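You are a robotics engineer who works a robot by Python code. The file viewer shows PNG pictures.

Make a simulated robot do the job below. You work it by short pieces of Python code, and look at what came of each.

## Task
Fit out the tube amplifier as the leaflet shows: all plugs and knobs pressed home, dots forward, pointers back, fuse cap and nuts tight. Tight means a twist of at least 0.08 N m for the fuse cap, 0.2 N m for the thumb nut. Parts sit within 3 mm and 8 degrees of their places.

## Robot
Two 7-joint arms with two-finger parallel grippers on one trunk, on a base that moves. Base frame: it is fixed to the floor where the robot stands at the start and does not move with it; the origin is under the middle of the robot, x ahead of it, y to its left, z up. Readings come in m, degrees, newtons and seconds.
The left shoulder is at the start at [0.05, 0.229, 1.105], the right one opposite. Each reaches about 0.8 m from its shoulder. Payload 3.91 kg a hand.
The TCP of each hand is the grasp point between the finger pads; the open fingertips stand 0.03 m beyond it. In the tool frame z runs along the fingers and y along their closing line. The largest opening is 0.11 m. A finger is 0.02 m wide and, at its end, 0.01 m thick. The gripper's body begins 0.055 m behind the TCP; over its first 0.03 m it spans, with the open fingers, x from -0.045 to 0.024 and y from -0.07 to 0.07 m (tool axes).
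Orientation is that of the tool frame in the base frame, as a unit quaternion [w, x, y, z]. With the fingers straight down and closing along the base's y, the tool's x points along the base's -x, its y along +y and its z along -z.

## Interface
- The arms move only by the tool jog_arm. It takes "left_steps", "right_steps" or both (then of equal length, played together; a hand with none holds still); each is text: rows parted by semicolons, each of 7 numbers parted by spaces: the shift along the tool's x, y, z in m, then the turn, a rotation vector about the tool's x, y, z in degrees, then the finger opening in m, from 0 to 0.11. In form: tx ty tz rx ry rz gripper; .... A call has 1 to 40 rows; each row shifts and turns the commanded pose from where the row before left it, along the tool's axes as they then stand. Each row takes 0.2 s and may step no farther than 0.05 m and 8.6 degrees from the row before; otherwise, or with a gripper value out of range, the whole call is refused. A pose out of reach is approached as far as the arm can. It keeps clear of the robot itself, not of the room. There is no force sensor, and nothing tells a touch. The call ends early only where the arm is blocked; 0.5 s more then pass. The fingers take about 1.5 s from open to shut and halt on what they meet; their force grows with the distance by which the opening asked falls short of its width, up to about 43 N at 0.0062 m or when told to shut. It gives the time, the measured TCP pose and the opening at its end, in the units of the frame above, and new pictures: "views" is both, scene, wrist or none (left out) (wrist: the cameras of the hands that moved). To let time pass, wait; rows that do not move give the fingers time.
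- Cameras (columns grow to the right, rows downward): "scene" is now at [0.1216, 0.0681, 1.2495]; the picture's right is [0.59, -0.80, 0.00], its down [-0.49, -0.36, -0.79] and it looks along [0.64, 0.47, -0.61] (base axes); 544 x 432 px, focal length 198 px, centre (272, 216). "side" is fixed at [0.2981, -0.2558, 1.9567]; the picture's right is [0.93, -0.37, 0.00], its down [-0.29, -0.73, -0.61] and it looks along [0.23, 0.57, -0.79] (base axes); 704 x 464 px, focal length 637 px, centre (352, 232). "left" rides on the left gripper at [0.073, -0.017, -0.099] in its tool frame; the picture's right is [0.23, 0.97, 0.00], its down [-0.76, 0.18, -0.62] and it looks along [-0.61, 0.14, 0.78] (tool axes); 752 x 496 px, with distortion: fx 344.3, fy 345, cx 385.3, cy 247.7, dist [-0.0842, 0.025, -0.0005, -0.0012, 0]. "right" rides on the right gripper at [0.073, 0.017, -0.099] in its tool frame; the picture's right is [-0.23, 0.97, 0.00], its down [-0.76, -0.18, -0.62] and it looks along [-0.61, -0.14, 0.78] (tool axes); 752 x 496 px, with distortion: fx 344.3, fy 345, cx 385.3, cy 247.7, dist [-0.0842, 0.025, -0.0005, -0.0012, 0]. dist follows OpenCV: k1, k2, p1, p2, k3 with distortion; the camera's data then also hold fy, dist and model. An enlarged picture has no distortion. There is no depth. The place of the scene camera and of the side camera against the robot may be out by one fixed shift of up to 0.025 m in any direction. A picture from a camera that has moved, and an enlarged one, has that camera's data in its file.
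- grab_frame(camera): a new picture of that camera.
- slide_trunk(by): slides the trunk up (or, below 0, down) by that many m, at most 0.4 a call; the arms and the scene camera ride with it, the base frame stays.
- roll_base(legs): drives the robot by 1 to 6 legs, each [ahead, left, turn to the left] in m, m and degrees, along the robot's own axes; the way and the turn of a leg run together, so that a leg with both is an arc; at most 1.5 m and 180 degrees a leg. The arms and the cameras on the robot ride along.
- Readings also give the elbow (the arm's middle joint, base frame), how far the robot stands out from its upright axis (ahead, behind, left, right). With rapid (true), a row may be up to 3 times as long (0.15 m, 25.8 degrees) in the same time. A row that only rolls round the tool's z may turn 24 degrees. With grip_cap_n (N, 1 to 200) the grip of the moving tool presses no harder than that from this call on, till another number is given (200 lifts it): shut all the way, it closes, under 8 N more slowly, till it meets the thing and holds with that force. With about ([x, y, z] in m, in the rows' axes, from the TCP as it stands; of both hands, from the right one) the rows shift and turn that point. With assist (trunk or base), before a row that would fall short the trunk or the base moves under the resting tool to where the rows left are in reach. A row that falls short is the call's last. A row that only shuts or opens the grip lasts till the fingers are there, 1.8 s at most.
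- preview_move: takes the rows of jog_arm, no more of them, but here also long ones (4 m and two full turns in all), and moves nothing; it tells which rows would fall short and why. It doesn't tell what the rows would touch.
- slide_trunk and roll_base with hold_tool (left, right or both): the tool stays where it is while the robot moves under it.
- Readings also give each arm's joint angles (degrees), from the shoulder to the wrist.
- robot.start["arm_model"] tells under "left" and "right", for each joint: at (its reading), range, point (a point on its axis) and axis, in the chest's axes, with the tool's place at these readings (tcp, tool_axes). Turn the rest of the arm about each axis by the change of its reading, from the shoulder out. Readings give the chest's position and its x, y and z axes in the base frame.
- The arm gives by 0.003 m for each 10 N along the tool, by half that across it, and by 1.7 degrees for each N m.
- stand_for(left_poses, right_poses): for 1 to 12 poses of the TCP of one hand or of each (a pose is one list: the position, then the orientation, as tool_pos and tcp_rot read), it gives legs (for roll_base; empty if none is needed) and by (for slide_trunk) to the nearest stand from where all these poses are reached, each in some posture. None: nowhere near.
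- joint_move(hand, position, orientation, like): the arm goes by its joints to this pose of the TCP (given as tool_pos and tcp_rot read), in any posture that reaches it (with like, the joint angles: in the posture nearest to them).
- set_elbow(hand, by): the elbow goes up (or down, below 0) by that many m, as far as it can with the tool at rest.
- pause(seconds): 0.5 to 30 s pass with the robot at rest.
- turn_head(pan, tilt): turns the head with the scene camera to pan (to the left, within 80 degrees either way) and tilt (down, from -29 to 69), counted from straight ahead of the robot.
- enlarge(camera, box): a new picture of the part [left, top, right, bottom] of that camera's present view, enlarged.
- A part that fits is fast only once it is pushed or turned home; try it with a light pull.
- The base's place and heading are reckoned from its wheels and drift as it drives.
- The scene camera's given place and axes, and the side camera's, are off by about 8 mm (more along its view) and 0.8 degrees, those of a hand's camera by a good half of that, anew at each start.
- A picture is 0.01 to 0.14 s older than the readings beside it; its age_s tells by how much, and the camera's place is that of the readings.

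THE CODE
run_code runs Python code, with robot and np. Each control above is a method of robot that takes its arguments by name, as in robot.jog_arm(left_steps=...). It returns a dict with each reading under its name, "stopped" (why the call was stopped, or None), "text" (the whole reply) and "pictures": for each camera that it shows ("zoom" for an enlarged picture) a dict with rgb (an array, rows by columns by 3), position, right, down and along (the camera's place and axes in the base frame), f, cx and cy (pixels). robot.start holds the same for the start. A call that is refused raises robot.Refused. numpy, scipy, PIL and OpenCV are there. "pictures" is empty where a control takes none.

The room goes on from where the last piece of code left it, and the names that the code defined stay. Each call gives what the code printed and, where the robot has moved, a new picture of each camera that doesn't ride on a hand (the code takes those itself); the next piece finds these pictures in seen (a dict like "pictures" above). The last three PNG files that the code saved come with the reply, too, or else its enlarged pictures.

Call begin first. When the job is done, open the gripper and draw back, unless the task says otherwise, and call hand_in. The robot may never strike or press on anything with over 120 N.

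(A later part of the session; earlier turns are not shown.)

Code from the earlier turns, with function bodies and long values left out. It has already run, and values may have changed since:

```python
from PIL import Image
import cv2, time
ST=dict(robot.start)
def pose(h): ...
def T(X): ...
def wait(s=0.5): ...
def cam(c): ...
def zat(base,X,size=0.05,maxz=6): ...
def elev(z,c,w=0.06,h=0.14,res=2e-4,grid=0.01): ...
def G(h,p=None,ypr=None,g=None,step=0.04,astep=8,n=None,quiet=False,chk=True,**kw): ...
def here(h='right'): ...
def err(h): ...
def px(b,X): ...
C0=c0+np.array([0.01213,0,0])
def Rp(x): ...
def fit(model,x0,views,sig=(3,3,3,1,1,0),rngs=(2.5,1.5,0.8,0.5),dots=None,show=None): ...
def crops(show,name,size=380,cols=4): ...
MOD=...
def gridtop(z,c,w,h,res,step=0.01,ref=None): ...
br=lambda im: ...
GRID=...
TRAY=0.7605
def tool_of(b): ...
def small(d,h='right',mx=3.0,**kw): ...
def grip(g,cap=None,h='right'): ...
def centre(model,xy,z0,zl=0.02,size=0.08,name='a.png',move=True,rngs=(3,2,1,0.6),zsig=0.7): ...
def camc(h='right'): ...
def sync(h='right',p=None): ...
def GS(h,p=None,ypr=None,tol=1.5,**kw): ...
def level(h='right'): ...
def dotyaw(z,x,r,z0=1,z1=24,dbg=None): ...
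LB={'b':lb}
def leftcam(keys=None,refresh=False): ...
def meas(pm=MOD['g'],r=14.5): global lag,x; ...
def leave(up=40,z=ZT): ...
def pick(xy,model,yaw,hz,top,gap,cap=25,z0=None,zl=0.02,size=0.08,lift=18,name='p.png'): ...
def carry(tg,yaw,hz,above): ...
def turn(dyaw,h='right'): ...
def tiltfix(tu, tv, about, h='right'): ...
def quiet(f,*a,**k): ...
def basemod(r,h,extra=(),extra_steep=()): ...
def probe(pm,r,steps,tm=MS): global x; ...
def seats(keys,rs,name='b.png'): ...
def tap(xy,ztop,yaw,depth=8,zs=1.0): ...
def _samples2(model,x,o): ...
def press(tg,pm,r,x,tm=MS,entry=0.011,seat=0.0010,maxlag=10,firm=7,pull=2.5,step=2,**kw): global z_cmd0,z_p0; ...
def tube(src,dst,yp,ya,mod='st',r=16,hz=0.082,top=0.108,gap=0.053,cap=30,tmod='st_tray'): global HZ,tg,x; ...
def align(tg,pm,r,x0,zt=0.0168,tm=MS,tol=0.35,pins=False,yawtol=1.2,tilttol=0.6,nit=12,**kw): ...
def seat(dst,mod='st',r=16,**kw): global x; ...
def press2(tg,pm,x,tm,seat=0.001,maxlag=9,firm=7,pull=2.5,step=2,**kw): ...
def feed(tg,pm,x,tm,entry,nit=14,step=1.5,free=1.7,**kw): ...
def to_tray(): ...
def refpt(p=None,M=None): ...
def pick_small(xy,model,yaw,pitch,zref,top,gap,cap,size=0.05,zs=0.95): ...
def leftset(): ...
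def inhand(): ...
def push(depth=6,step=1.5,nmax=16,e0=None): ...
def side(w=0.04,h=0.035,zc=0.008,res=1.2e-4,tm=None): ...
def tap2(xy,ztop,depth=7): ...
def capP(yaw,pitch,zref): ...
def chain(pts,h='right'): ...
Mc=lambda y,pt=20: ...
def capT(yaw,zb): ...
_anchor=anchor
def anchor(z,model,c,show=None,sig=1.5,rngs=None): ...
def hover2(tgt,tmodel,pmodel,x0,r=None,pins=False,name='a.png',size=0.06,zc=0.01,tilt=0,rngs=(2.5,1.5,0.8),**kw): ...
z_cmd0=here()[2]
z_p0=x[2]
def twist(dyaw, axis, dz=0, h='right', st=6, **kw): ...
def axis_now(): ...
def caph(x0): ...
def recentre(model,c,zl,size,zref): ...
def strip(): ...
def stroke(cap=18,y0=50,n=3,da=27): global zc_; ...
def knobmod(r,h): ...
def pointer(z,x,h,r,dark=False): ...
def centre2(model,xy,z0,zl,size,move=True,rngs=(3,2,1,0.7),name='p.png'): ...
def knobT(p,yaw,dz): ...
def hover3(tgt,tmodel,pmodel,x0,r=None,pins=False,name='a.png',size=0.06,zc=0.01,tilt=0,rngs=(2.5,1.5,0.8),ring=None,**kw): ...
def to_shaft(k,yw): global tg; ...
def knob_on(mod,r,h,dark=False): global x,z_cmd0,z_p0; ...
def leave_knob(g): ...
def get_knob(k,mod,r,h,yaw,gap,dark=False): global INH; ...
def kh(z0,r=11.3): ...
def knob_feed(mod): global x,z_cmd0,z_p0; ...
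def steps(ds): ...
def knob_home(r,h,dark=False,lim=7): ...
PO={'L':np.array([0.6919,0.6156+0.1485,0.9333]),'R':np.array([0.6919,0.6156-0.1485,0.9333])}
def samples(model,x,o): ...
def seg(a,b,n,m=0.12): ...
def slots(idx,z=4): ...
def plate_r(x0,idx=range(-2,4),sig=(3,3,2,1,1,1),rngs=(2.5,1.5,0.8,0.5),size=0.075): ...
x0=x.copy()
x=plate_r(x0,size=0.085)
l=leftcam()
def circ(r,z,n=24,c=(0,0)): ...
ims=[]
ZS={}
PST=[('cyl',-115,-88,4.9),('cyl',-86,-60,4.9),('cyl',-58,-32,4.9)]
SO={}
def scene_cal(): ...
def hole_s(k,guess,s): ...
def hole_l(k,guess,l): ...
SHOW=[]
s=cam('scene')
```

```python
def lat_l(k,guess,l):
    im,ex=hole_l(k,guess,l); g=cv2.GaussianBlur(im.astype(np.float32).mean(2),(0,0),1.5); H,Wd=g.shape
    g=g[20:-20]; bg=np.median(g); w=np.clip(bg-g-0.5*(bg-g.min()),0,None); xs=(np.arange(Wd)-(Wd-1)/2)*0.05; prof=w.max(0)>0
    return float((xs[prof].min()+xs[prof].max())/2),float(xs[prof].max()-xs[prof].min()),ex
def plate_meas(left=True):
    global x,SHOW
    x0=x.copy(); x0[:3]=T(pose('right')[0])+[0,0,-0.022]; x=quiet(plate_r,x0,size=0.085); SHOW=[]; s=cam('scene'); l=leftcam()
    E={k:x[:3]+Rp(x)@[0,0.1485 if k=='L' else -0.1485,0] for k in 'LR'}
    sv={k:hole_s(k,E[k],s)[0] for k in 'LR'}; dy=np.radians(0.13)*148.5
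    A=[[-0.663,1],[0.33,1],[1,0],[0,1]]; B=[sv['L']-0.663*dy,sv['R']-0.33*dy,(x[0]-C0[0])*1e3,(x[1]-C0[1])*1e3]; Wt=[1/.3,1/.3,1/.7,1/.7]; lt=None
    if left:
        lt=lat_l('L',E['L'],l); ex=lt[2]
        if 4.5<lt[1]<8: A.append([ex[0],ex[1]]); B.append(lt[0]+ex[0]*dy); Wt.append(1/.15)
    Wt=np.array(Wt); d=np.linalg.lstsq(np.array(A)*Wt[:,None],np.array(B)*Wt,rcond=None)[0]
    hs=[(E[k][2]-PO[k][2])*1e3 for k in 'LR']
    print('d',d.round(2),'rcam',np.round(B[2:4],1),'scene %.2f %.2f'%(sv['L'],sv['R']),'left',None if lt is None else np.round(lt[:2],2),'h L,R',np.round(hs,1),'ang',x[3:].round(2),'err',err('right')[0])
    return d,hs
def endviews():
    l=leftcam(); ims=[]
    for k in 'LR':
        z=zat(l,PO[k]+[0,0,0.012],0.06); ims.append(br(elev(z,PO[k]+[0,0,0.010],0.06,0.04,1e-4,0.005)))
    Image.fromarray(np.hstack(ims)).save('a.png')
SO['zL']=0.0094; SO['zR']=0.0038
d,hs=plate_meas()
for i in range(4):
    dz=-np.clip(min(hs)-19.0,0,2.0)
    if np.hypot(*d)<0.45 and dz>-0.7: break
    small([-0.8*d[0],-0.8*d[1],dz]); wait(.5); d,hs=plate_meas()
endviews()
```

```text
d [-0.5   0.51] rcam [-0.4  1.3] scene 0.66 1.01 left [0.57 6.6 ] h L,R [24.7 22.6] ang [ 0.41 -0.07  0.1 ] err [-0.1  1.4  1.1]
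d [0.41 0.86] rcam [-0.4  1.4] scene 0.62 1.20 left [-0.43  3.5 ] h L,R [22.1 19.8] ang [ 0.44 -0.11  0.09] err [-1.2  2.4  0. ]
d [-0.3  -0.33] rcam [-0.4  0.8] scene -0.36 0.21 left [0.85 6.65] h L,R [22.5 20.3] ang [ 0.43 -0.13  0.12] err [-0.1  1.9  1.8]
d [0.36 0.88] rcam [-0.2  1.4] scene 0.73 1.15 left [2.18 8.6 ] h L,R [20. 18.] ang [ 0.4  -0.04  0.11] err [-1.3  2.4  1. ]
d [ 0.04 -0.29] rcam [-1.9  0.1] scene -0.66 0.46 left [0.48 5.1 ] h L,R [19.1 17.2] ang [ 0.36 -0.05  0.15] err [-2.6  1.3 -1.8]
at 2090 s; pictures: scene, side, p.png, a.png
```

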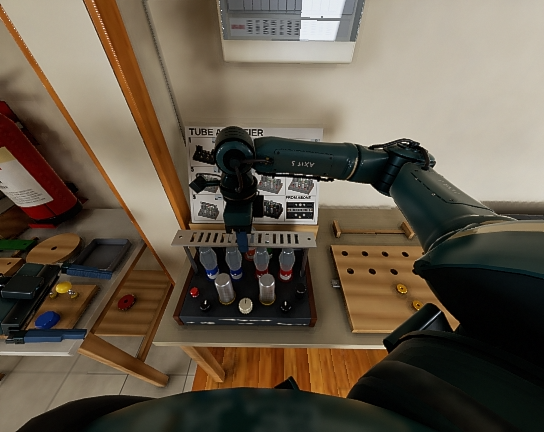

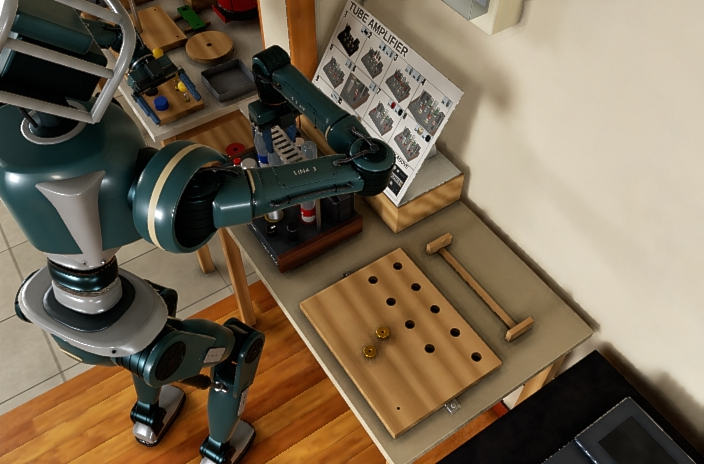

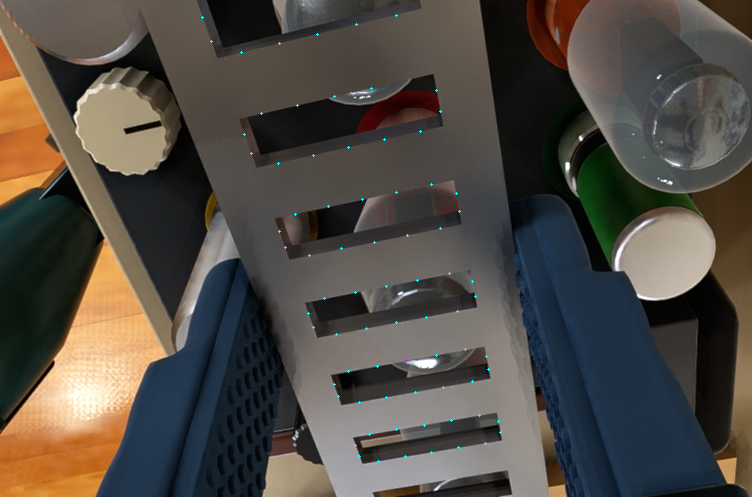

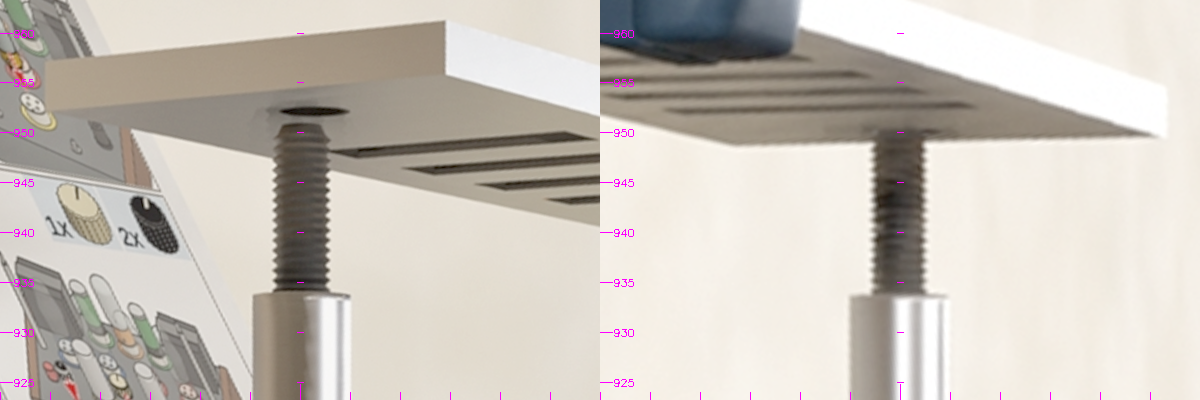

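```python
def lat_l(k,guess,l):
    z=zat(l,PO[k]+[0,0,0.012],0.06); anchor(z,[('cyl',-12,-2,4.9)],PO[k],SHOW)
    m=[seg((-23,14,0.3),(-23,14,3.7),4),seg((23,14,0.3),(23,14,3.7),4)]
    xx,inl=fit(m,np.array(guess),[z],sig=(3,0,0,0,0,0),rngs=(2,1.2,0.7),show=SHOW); d=PO[k]-z.o; d[2]=0; d/=np.linalg.norm(d); ex=np.array([d[1],-d[0],0])
    return float((xx[:3]-PO[k])@ex*1e3)+LOFF,6.0+inl[0],ex
LOFF=0; d,hs=plate_meas(); crops(SHOW,'b.png',300)
```

```text
d [-1.01 -0.64] rcam [-1.9  0.1] scene -0.66 0.46 left [1.74 6.62] h L,R [19.1 17.2] ang [ 0.36 -0.06  0.15] err [-2.6  1.3 -1.8]
at 2090 s; pictures: p.png, b.png
```

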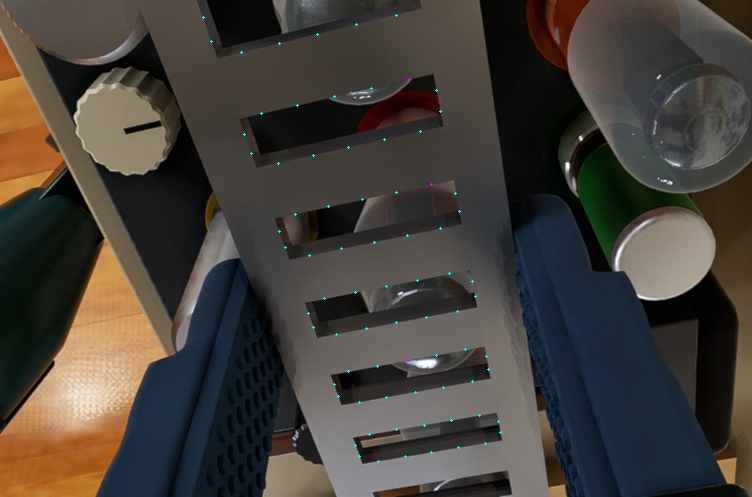

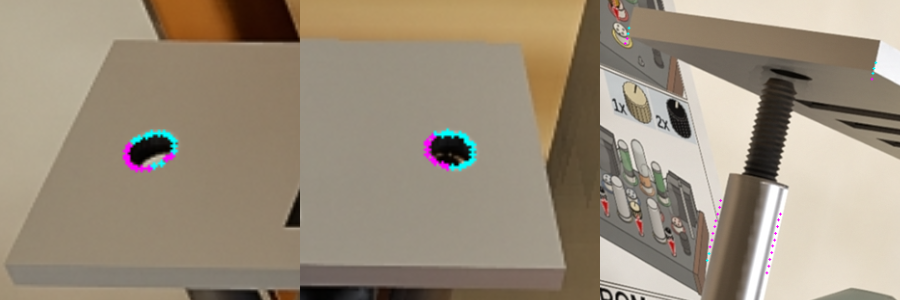

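```python
def lat_l(k,guess,l):
    z=zat(l,PO[k]+[0,0,0.012],0.06)
    m=[seg((-23,14,0.3),(-23,14,3.7),4),seg((23,14,0.3),(23,14,3.7),4)]
    xx,inl=fit(m,np.array(guess),[z],sig=(3,0,0,0,0,0),rngs=(2,1.2,0.7),show=SHOW); d=PO[k]-z.o; d[2]=0; d/=np.linalg.norm(d); ex=np.array([d[1],-d[0],0])
    return float((xx[:3]-PO[k])@ex*1e3)-0.15,6.0+inl[0],ex
d,hs=plate_meas()
for i in range(6):
    dz=-1.5 if np.hypot(*d)<0.8 else -0.5
    small([-0.8*d[0],-0.8*d[1],dz]); wait(.5); d,hs=plate_meas()
    if max(hs)<13.5 or abs(x[3])>0.9: break
endviews()
```

```text
d [-0.66 -0.53] rcam [-1.9  0.1] scene -0.67 0.47 left [1.32 6.75] h L,R [19.  17.2] ang [ 0.35 -0.04  0.15] err [-2.6  1.3 -1.8]
d [-0.41 -0.  ] rcam [-1.6  0.9] scene -0.33 1.08 left [0.84 6.75] h L,R [17.9 16.1] ang [0.34 0.02 0.16] err [-2.   2.2 -0.9]
d [0.28 0.56] rcam [0.2 1.2] scene 0.47 0.85 left [-0.22  6.62] h L,R [17.9 16. ] ang [0.37 0.   0.15] err [-0.6  2.2 -0.4]
d [ 0.33 -0.33] rcam [0.  0.2] scene -0.50 0.03 left [0.22 6.88] h L,R [16.6 14.8] ang [ 0.35 -0.08  0.07] err [-0.9  1.7  0.7]
d [0.39 0.47] rcam [0.1 1.3] scene 0.36 0.61 left [-0.31  6.88] h L,R [15.  13.2] ang [ 0.34 -0.04  0.15] err [-0.8  2.9 -0.1]
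d [-0.03  0.2 ] rcam [-0.6  1.3] scene 0.13 0.54 left [0.25 7.  ] h L,R [13.4 11.4] ang [ 0.38 -0.    0.02] err [-0.7  2.3  0.2]
at 2095 s; pictures: scene, side, p.png, a.png
```

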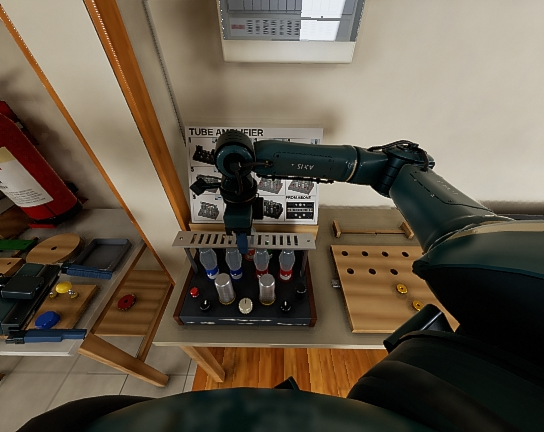

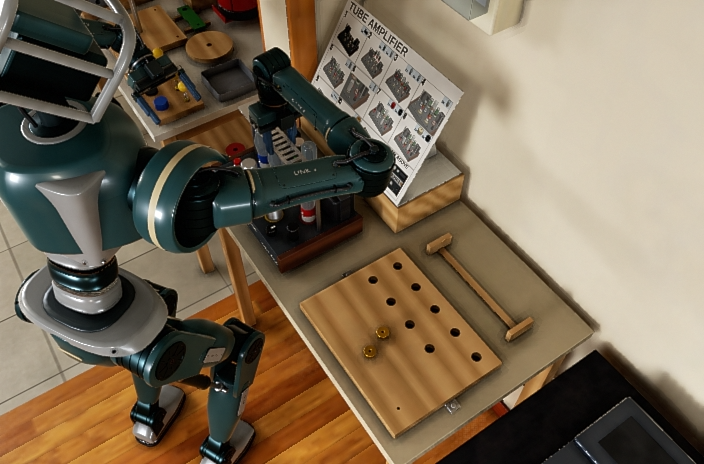

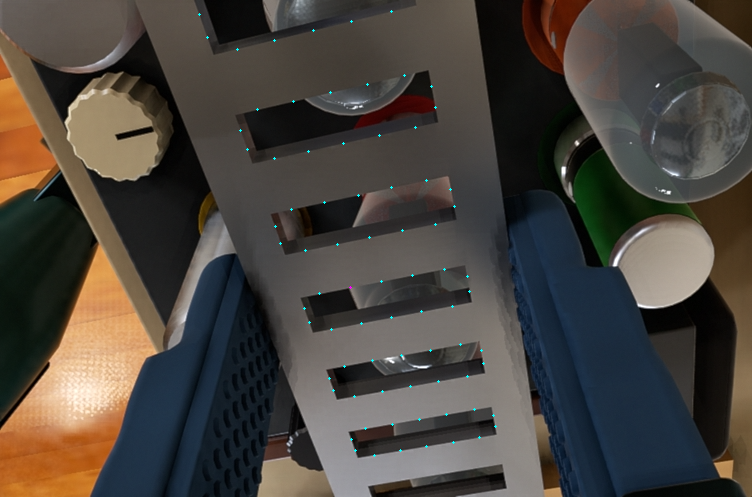

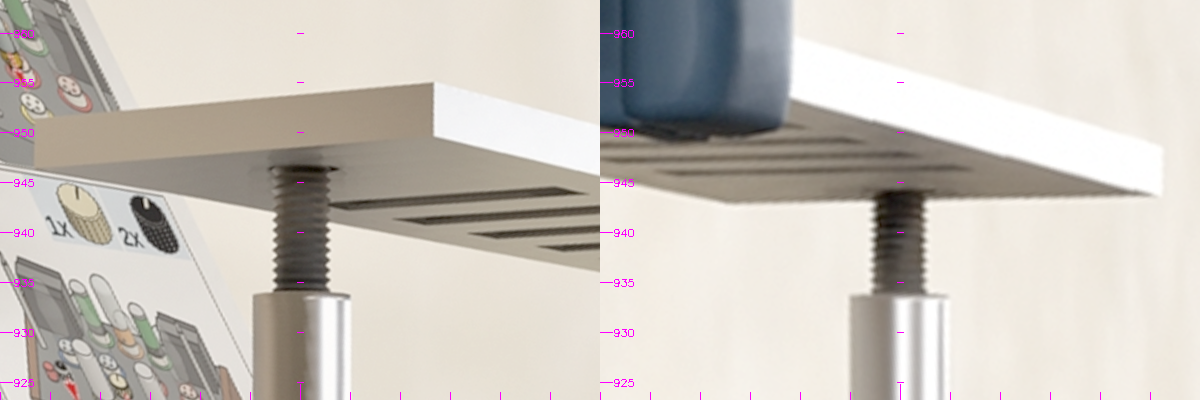

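```python
for i in range(14):
    small([-0.5*d[0],-0.5*d[1],-2.0] if min(hs)>2 else [0,0,-2]); wait(.5); d,hs=plate_meas(); e=err('right')[0][2]
    if e>6.0 or abs(x[3])>1.2: break
endviews()
```

```text
d [-0.05 -0.83] rcam [-0.5 -0.8] scene -0.81 -0.39 left [0.83 7.  ] h L,R [12.9 11.1] ang [ 0.36 -0.04  0.12] err [-1.5  0.4  1.7]
d [-0.14 -0.25] rcam [-0.6  0.4] scene -0.17 0.01 left [0.58 7.  ] h L,R [9.8 7.9] ang [ 0.37 -0.01  0.08] err [-1.2  1.5 -0.3]
d [-0.05 -0.47] rcam [-0.7  0.2] scene -0.54 -0.05 left [0.64 7.  ] h L,R [8.1 6.2] ang [ 0.37 -0.04  0.1 ] err [-1.2  1.5  1.4]
d [-0.26 -0.33] rcam [0.  0.1] scene 0.02 -0.28 left [0.71 7.  ] h L,R [6.  3.9] ang [ 0.4  -0.21  0.06] err [-0.7  1.8  0.5]
d [-0.1  -0.25] rcam [-0.5  0.6] scene -0.20 0.01 left [0.55 7.  ] h L,R [3.7 1.8] ang [ 0.37 -0.03  0.09] err [-0.6  1.8 -0.1]
d [0.09 0.21] rcam [-1.1  1.5] scene -0.05 0.65 left [0.14 7.  ] h L,R [0.6 0.6] ang [-0.02 -0.08  0.07] err [-1.4  2.8  0.3]
d [0.23 0.31] rcam [-1.1  1.5] scene 0.05 0.64 left [-0.07  6.88] h L,R [0.3 0.7] ang [-0.09 -0.11  0.07] err [-1.4  2.8  2.2]
d [0.53 0.24] rcam [-1.1  1.5] scene -0.24 0.65 left [-0.29  7.  ] h L,R [0.2 0.7] ang [-0.09 -0.15  0.07] err [-1.5  2.8  4.1]
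d [0.61 0.39] rcam [-0.8  1.8] scene -0.03 0.61 left [-0.48  7.  ] h L,R [0.1 0.5] ang [-0.08 -0.17  0.07] err [-1.5  2.8  6.1]
at 2104 s; pictures: scene, side, p.png, a.png
```

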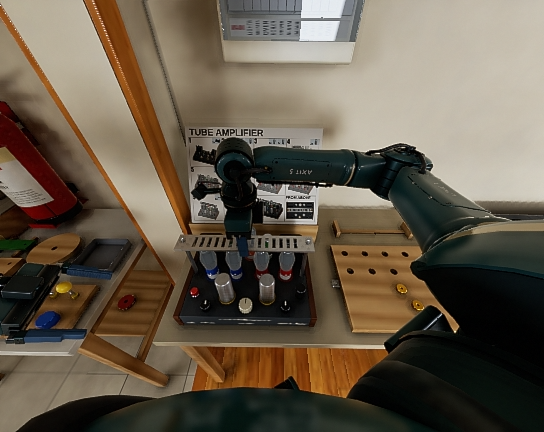

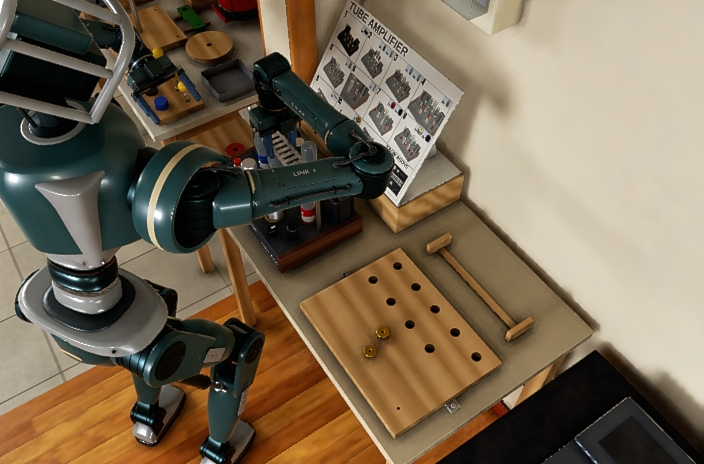

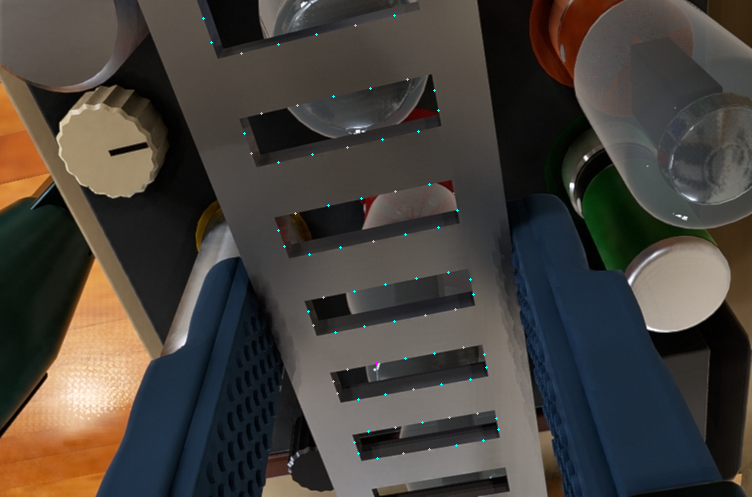

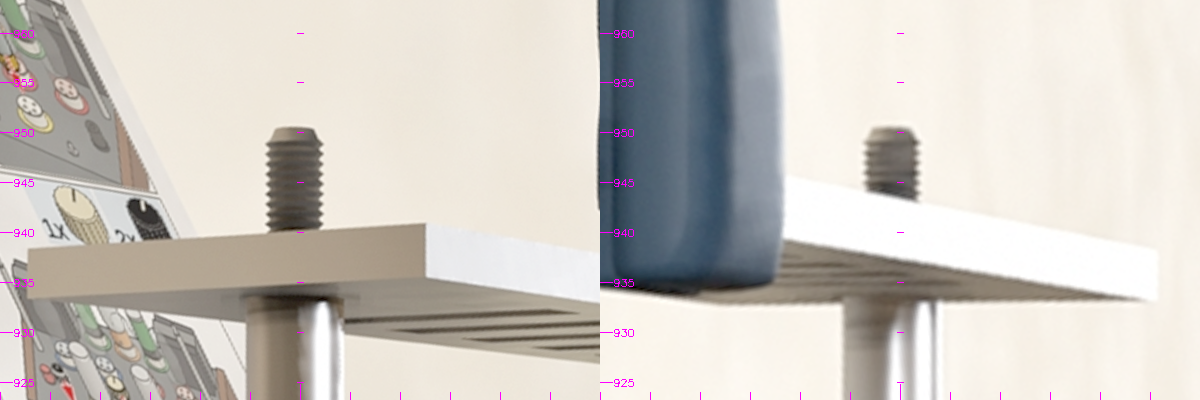

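```python
small((0,0,5)); wait(.5); print(err('right')); grip(0.057); small((0,0,18)); G('right',here()+[0,0,0.035],quiet=True); wait(.5)
x0=np.r_[C0[:2],0.9333,0,0,0]; x=plate_r(x0,size=0.085); endviews()
```

```text
(array([-1.4,  2.8,  1.1]), array([-0.25, -0.06,  0.18]))
gap 0.0572
plate [0.6924 0.617  0.9346] [-0.14 -0.06  0.12] [0.88] from TCP mm [ -1.32   1.53 -73.82] tool rot [-0.22 -0.01  0.13]
at 2111 s; pictures: scene, side, p.png, a.png
```

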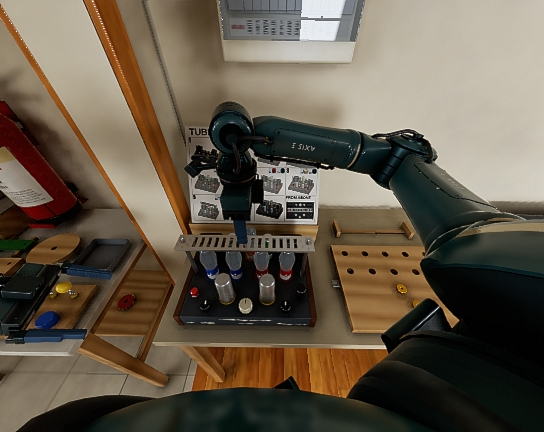

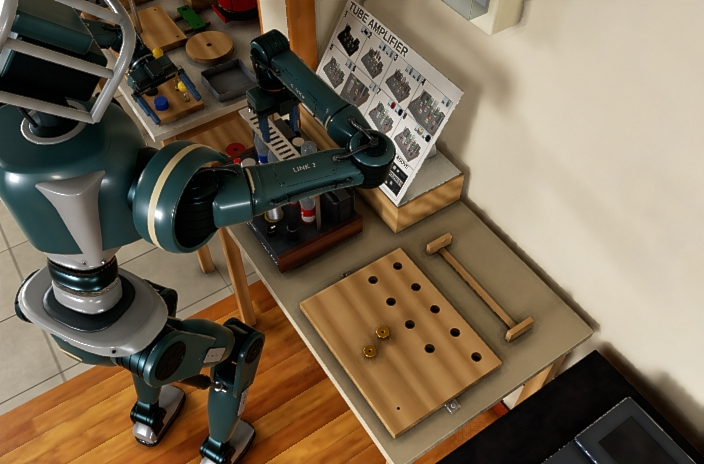

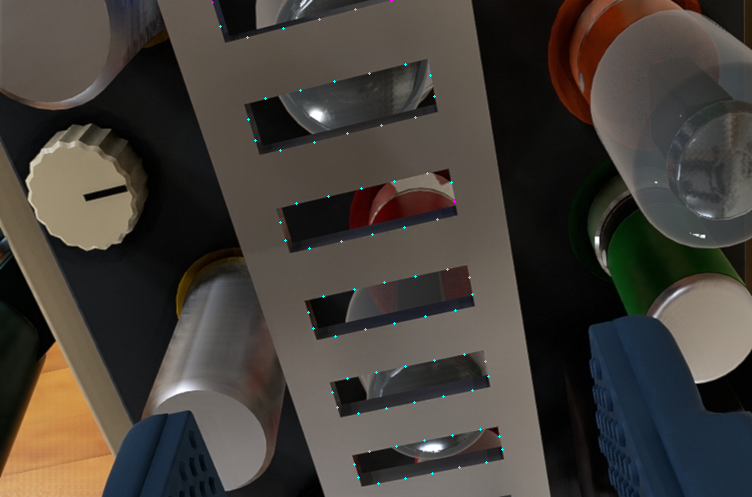

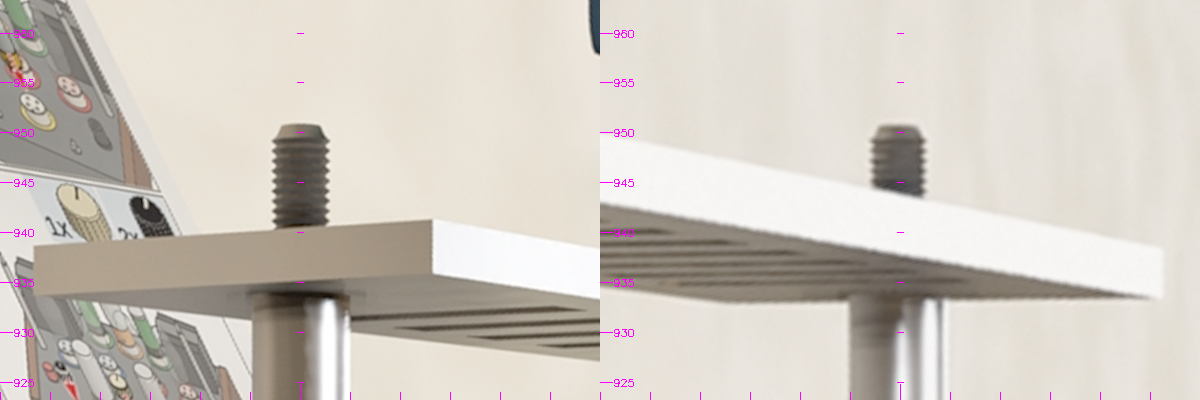

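```python
G('left',here('left')+[0,0,0.055],quiet=True); wait(.5)
sync()
print(chain([((0.692,0.6156,1.02),(-90,0,0)),((0.71,0.40,1.02),(-60,0,0)),((0.71,0.25,0.95),(-20,0,0)),((0.668,0.1822,0.84),(0,0,0))]))
for p,y in [((0.692,0.6156,1.02),(-90,0,0)),((0.71,0.40,1.02),(-60,0,0)),((0.71,0.25,0.95),(-20,0,0)),((0.668,0.1822,0.86),(0,0,0))]: G('right',p,y,quiet=True)
wait(.5); print(ST['right_joint angles']); b=camc(); ims=[]
for k in('n1','n2'):
    c=np.r_[GRID[k],TRAY]; z=zat(b,c+[0,0,0.007],0.05); ims.append(np.rot90(z.rgb,2)[:,130:-130]); ims.append(cv2.resize(gridtop(z,c+[0,0,0.013],0.04,0.04,1e-4,0.005),(497,497)))
Image.fromarray(np.hstack(ims)).save('p.png')
l=leftset(); ims=[]
for k in 'LR':
    z=zat(l,PO[k]+[0,0,0.012],0.06); ims.append(br(elev(z,PO[k]+[0,0,0.010],0.06,0.04,1e-4,0.005)))
Image.fromarray(np.hstack(ims)).save('a.png'); print(l.o)
```

```text
(11, None)
[69.0, 120.8, -102.9, 120.1, -96.3, 57.9, -150.5]
[0.518  1.0424 0.9591]
at 2118 s; pictures: scene, side, p.png, a.png
```

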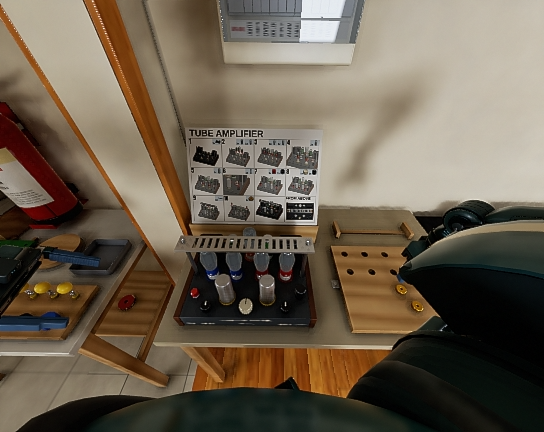

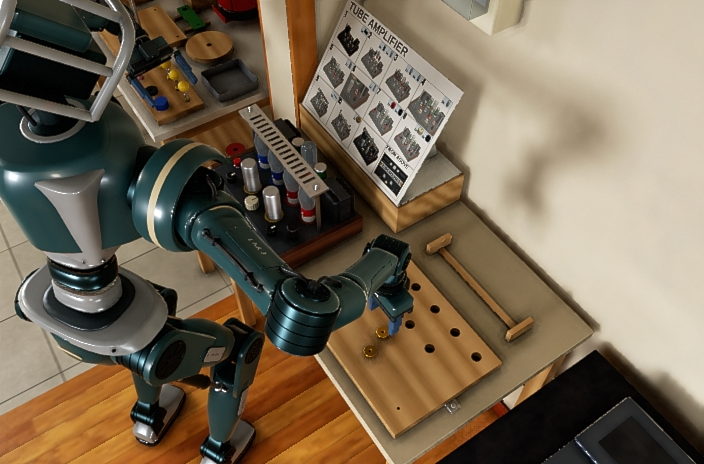

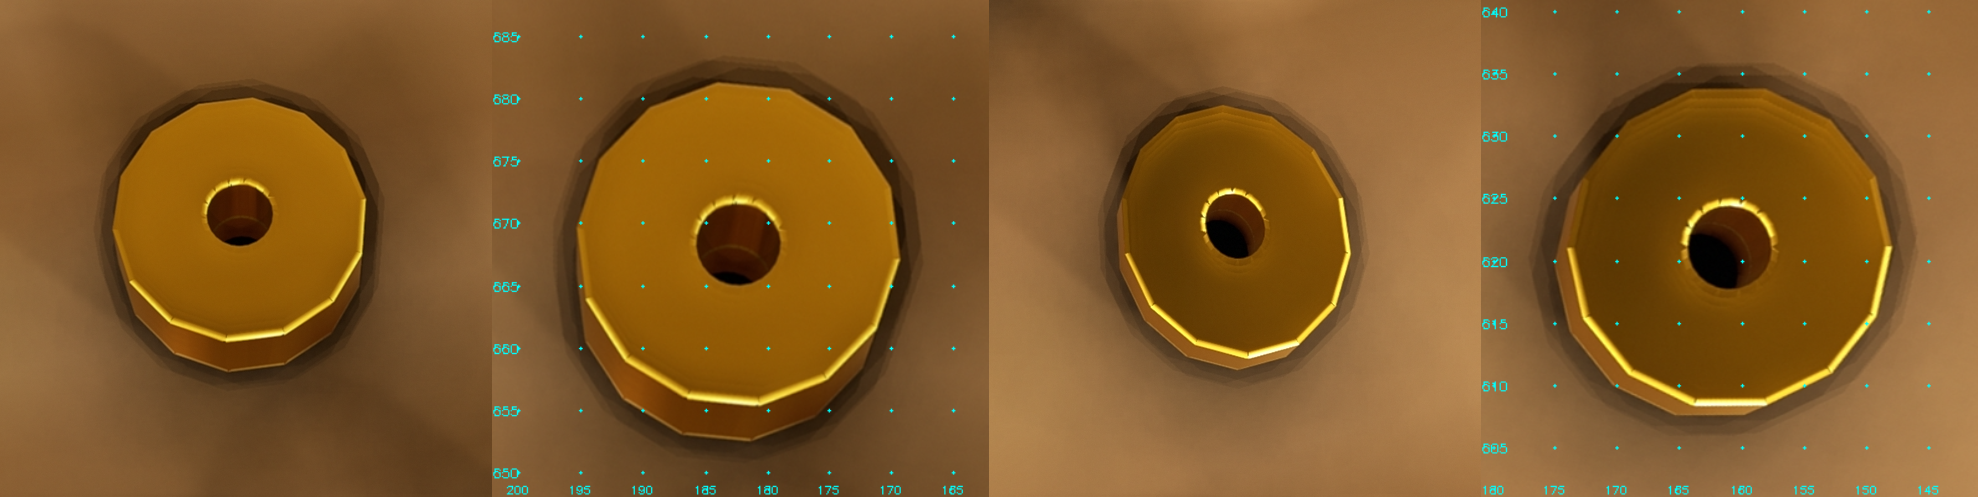

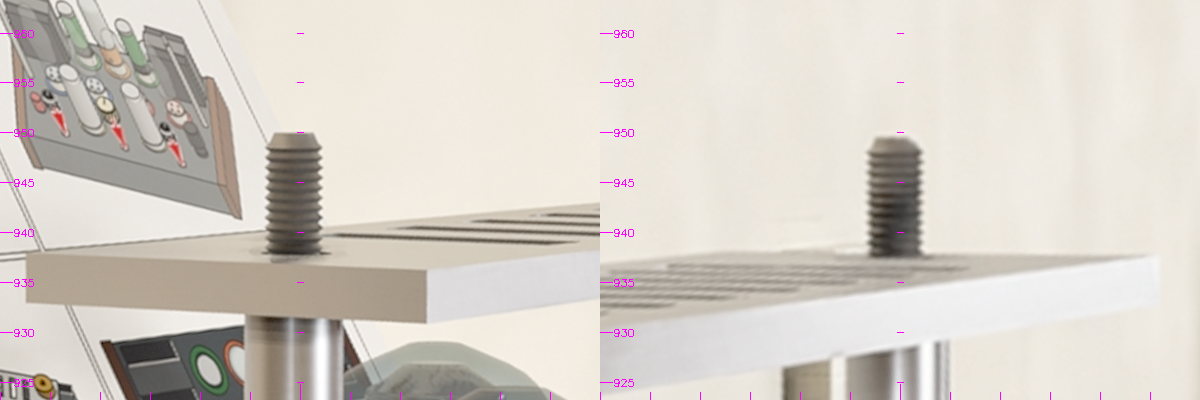

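```python
MOD['n_tray']=[('all',13,3.45),('far',13,12.8),('near',5,12.8)]
GRID['n1']=np.array([0.6684,0.1824])
INH=pick_small(GRID['n1'],MOD['n_tray'],7,0,0.009,0.015,0.035,30,size=0.05,zs=0.89); print(INH)
```

```text
r at [0.6684 0.1824 0.8235] first [-0.7  4.2  1.3] now [-0.1 -0.6  0.2] [0.12 0.11 0.16]
[70.4, 115.7, -110.4, 116.3, -100.1, 52.2, -154.7]
part [0.6678 0.1814 0.7605] inl [0.74] from ref [ -0.73  -0.11 -38.48] {0: -0.1, 1: 0.26, 2: 0.16}
part [0.6683 0.1816 0.7605] inl [0.7] from ref [-0.07  1.95 -9.06] {0: -0.17, 1: 0.24, 2: 0.22}
part [0.6689 0.1818 0.7605] inl [0.67] from ref [ 0.01 -0.09 -9.17] {0: -0.16, 1: 0.28, 2: 0.21}
gap 0.0248
part [0.669  0.1816 0.7605] inl [0.66] from ref [ 0.06 -0.27 -9.18] {0: -0.17, 1: 0.27, 2: 0.23}
[-0.     -0.0003  0.0332]
at 2131 s; pictures: scene, side, p.png
```

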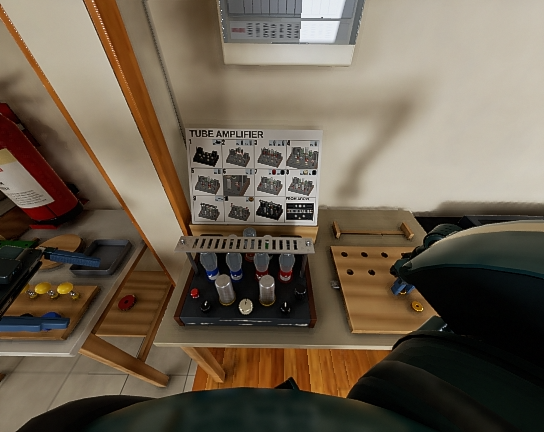

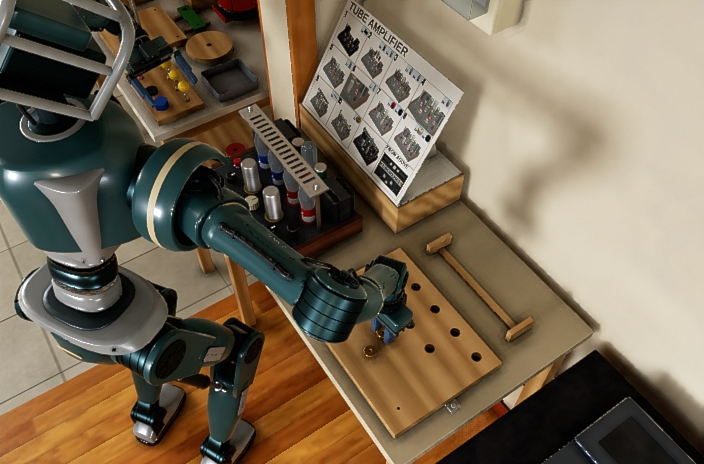

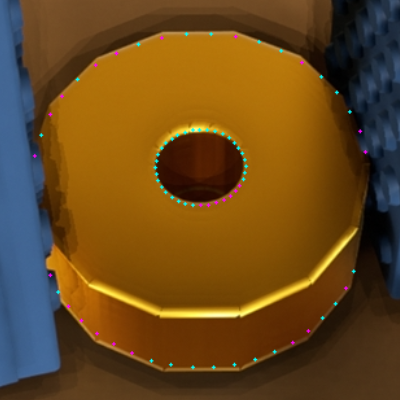

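```python
small((0,0,9)); G('right',here()+[0,0,0.06],quiet=True); wait(.5); sync()
tg=PO['L']+[0,0,0.004]
pts=[((0.70,0.22,0.97),(0,0,0)),((0.71,0.38,1.025),(0,0,0)),((0.692,0.6156,1.025),(15,0,0)),((0.692,0.764,1.02),(30,0,0))]
print(chain(pts))
for p,y in pts: G('right',p,y,quiet=True)
wait(.5); sync(); GS('right',knobT(tg,30,0.028)); print(ST['right_joint angles'])
p=here(); 
for y1 in(-200,-230,-250): print(y1,chain([(p-[0,0,0.025],(30,0,0)),(p-[0,0,0.026],(y1,0,0))]))
for y1 in(70,90,100): print(y1,chain([(p-[0,0,0.025],(30,0,0)),(p-[0,0,0.026],(y1,0,0))]))
b=camc(); z=zat(b,tg+[0,0,0.012],0.08); Image.fromarray(np.ascontiguousarray(np.rot90(z.rgb,2))).save('p.png')
Image.fromarray(side(0.06,0.05,0.02,1e-4)).save('s.png'); print((inhand()-tg)*1e3)
```

```text
(12, None)
r at [0.6917 0.7643 0.9985] first [ 2.9 -0.4 -0.2] now [-0.4  1.4 -0.1] [-0.23 -0.04  0.11]
[87.2, 16.7, -81.1, 85.0, -93.4, 97.9, -112.3]
-200 (14, None)
-230 (15, None)
-250 (16, None)
70 (4, None)
90 (5, None)
100 (5, 'right hand would fall short: row 5 (row 5: joint 7 at its end (1 is at the shoulder); short by 0.0 m and 10.0 degrees; another posture of the arm reaches the last pose; with assist the robot looks for a place from which the rows are in reach)')
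[-0.343   1.3154 27.9258]
at 2142 s; pictures: scene, side, p.png, s.png
```

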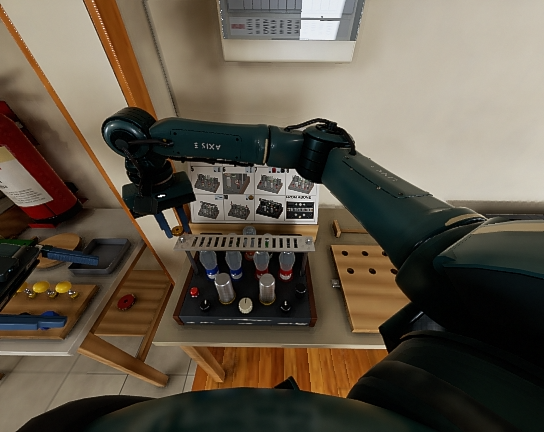

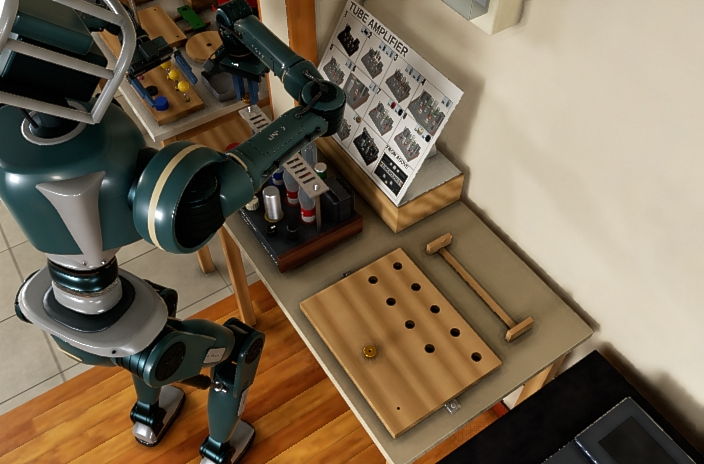

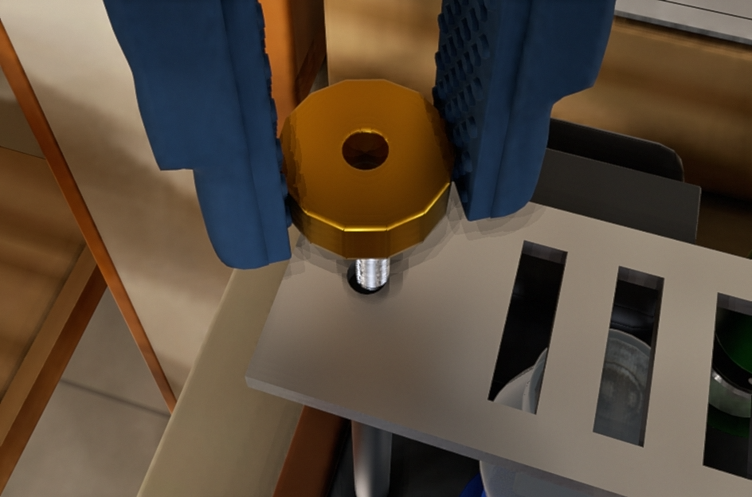

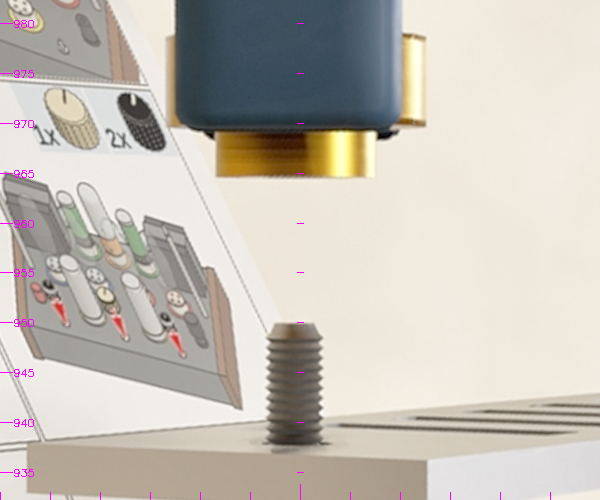

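```python
MOD['n_tray']=[('all',14,3.45),('far',14,12.9),('near',5,12.9)]
MOD['n']={'flat':[('cyl',0.6,3.5,8.0),('near',0,8.0)],'steep':MOD['n_tray']}
STUD=[('cyl',1.5,9.5,2.75),('far',13.2,2.1)]
def platemod(k):
    s=1 if k=='L' else -1; M=[]
    for i in (6,7):
        v=s*(17*i-148.5); M+=[seg((-15,v-4,0),(15,v-4,0),6),seg((-15,v+4,0),(15,v+4,0),6),seg((-15,v-4,0),(-15,v+4,0),3,.3)]
    M+=[seg((-23,s*14,0),(0,s*14,0),6),seg((-23,s*14,0),(-23,-s*50,0),12)]
    return M
PLX={}
def nut_cal(k):
    show=[]; l=leftcam(); zl=zat(l,tg+[0,0,0.012],0.06); print('left',_anchor(zl,STUD,tg,show,1.5,(1.2,0.8,0.5))); LB['b'].o=zl.o.copy()
    b=camc(); z=zat(b,tg+[0,0,0.006],0.085); print('right',_anchor(z,[('cyl',1.5,7,2.85)],tg,show,1.5,(1.5,1,0.6)))
    xx,inl=fit(platemod(k),tg,[z],sig=(1,1,0,0,0,0.1),rngs=(2,1.2,0.7),show=show); PLX[k]=xx; print('plate',(xx[:3]-tg)*1e3,xx[5],inl); crops(show,'b.png',600)
nut_cal('L')
def nut_meas(k,x0,rngs=(2.5,1.5,0.8,0.5)):
    show=[]; l=leftcam(); zl=zat(l,tg+[0,0,0.012],0.06); b=camc(); zr=zat(b,tg+[0,0,0.006],0.085)
    xx,ia=fit(platemod(k),PLX[k],[zr],sig=(1.5,1.5,0,0,0,0),rngs=(2,1.2,0.7)); da=xx[:3]-PLX[k][:3]; zr.o=zr.o-da
    A=[];B=[];X=[];inl=[]
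    for z in(zl,zr):
        x,i=fit(MOD['n'],x0[:3],[z],sig=(2,2,2,0,0,0) if z is zl else (2,2,0,0,0,0),rngs=rngs,show=show); d=x[:3]-z.o; n=np.array([d[1],-d[0]])/np.hypot(*d[:2]); A.append(n);B.append(n@x[:2]);X.append(x[:3]);inl+=i
    uv=np.linalg.solve(A,B); d=X[0]-zl.o; zz=zl.o[2]+d[2]*np.hypot(*(uv-zl.o[:2]))/np.hypot(*d[:2]); x=np.r_[uv,zz]
    crops(show,'a.png',420); print('nut-tg',((x-tg)*1e3).round(2),'inl',ia,inl,'anch',(da[:2]*1e3).round(1),'err',err('right')[0]); nut_meas.z=(zl,zr)
    return x
x=nut_meas('L',inhand())
```

```text
left (array([0.5, 0.3, 0.1]), 0.39)
right (array([-0.4, -0. , -0.2]), 1.0)
plate [-0.3756  1.2074  0.    ] 0.056201774545817484 [1.0]
nut-tg [-0.74  0.97 27.13] inl [1.0] [1.0, 0.61] anch [-0.5  0. ] err [-0.4  1.4 -0.1]
at 2142 s; pictures: b.png, a.png
```

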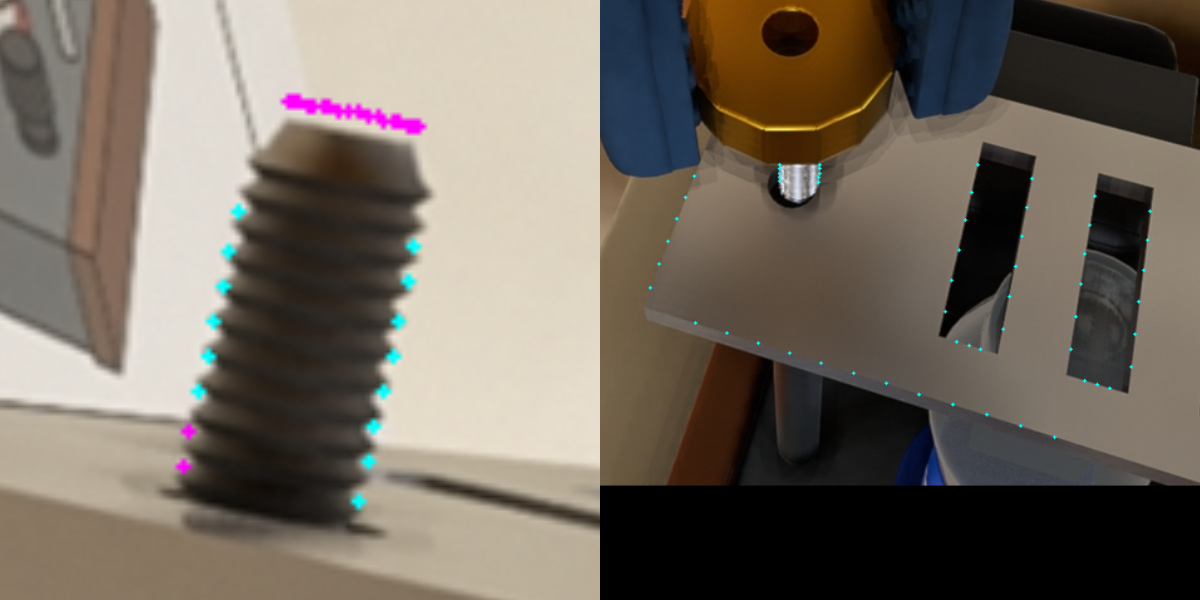

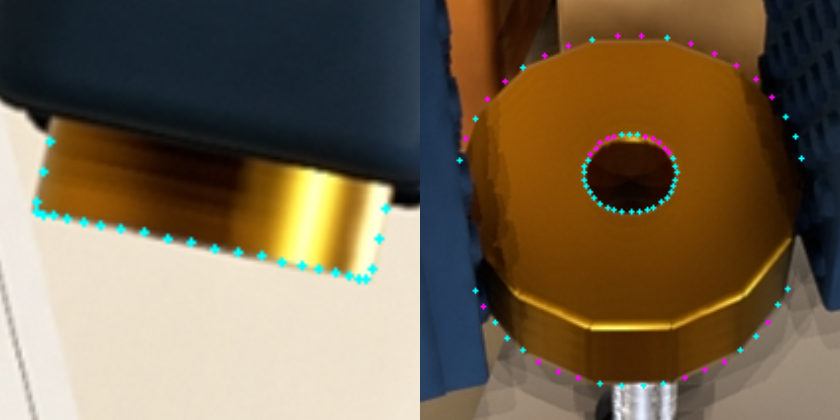

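```python
def nut_align(k):
    global x
    for it in range(9):
        d=(tg+[0,0,0.0145]-x)*1e3
        if np.hypot(*d[:2])<0.45 and abs(d[2])<1.2: break
        if d[2]<-3: d[2]+=1.5
        if it>1: d[:2]*=0.7
        small(d); wait(.5); x=nut_meas(k,x+d/1e3)
def nut_feed(k,stop=2.0):
    global x,z_cmd0,z_p0
    z_cmd0=here()[2]; z_p0=x[2]
    for it in range(14):
        e=(x[:2]-tg[:2])*1e3; lag=(x[2]-z_p0-(here()[2]-z_cmd0))*1e3; print('lag %.1f'%lag)
        if lag>stop or x[2]-tg[2]<0.001: break
        dz=-1.3 if np.hypot(*e)<0.9 else -0.4
        small([*(-0.7*e),dz]); wait(.5); x=nut_meas(k,np.r_[tg[:2],x[2]+dz*0.0006])
nut_align('L'); nut_feed('L'); Image.fromarray(side(0.05,0.035,0.012,1e-4)).save('s.png')
```

```text
nut-tg [ 0.2  -1.82 17.57] inl [0.94] [1.0, 0.82] anch [ 0.4 -1.1] err [ 0.3 -2.   1.1]
nut-tg [ 0.15  0.22 16.45] inl [0.96] [1.0, 0.74] anch [ 0. -0.] err [ 0.2 -1.   1.5]
nut-tg [ 0.15 -0.86 14.24] inl [0.98] [1.0, 0.78] anch [ 0.3 -0.9] err [ 1.1 -2.   2.4]
nut-tg [ 0.12 -0.58 14.09] inl [0.92] [0.88, 0.66] anch [ 0.6 -0.5] err [-0.3 -2.3  1.3]
nut-tg [-1.    0.09 15.89] inl [0.88] [1.0, 0.8] anch [-0.6 -0.1] err [-1.1 -1.1  1.7]
nut-tg [-1.12  0.12 13.59] inl [0.94] [1.0, 0.66] anch [-0.  -1.1] err [-2.  -2.3  2.2]
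nut-tg [-0.01  0.1  14.54] inl [0.96] [1.0, 0.82] anch [ 0.5 -0.4] err [-1.3 -1.9  2. ]
lag 0.0
nut-tg [ 1.64  0.65 13.92] inl [0.96] [1.0, 0.78] anch [ 0.7 -0.9] err [ 0.9 -1.4  1.4]
lag 0.7
nut-tg [ 0.06  0.61 13.75] inl [0.94] [1.0, 0.8] anch [-0. -1.] err [ 0.  -1.6  2.9]
lag 0.9
nut-tg [ 0.11 -0.54 12.5 ] inl [0.94] [0.96, 0.63] anch [ 0.1 -1.1] err [ 0.2 -2.3  2.1]
lag 1.0
nut-tg [ 0.31 -0.   11.36] inl [0.94] [0.88, 0.78] anch [ 0.  -1.1] err [-0.8 -2.7  3.9]
lag 1.1
nut-tg [-0.69  0.63  9.14] inl [0.96] [1.0, 0.66] anch [0.  0.3] err [-0.3 -0.5  2. ]
lag 0.2
nut-tg [ 0.5  -0.22  8.91] inl [0.88] [0.85, 0.76] anch [-0.2 -0.1] err [-0.4 -1.2  1.6]
lag 0.4
nut-tg [ 0.47 -0.17  7.68] inl [0.92] [0.85, 0.87] anch [-0.6 -1.1] err [-0.6 -2.5  2.7]
lag 0.4
nut-tg [-0.05  0.07  6.99] inl [0.88] [0.88, 0.87] anch [-0.  -0.6] err [-0.1 -1.9  3. ]
lag 1.1
nut-tg [0.22 0.17 5.36] inl [0.9] [0.62, 0.79] anch [ 0.2 -0.7] err [ 0.7 -0.7  2.1]
lag 0.7
nut-tg [-0.33 -0.12  4.77] inl [0.9] [1.0, 0.82] anch [ 0.3 -0.5] err [ 0.4 -1.4  3.5]
lag 1.4
nut-tg [-0.18 -0.06  4.68] inl [0.9] [1.0, 0.83] anch [ 0.3 -0.4] err [ 0.1 -1.5  4.8]
lag 2.6
at 2162 s; pictures: scene, side, a.png, s.png
```

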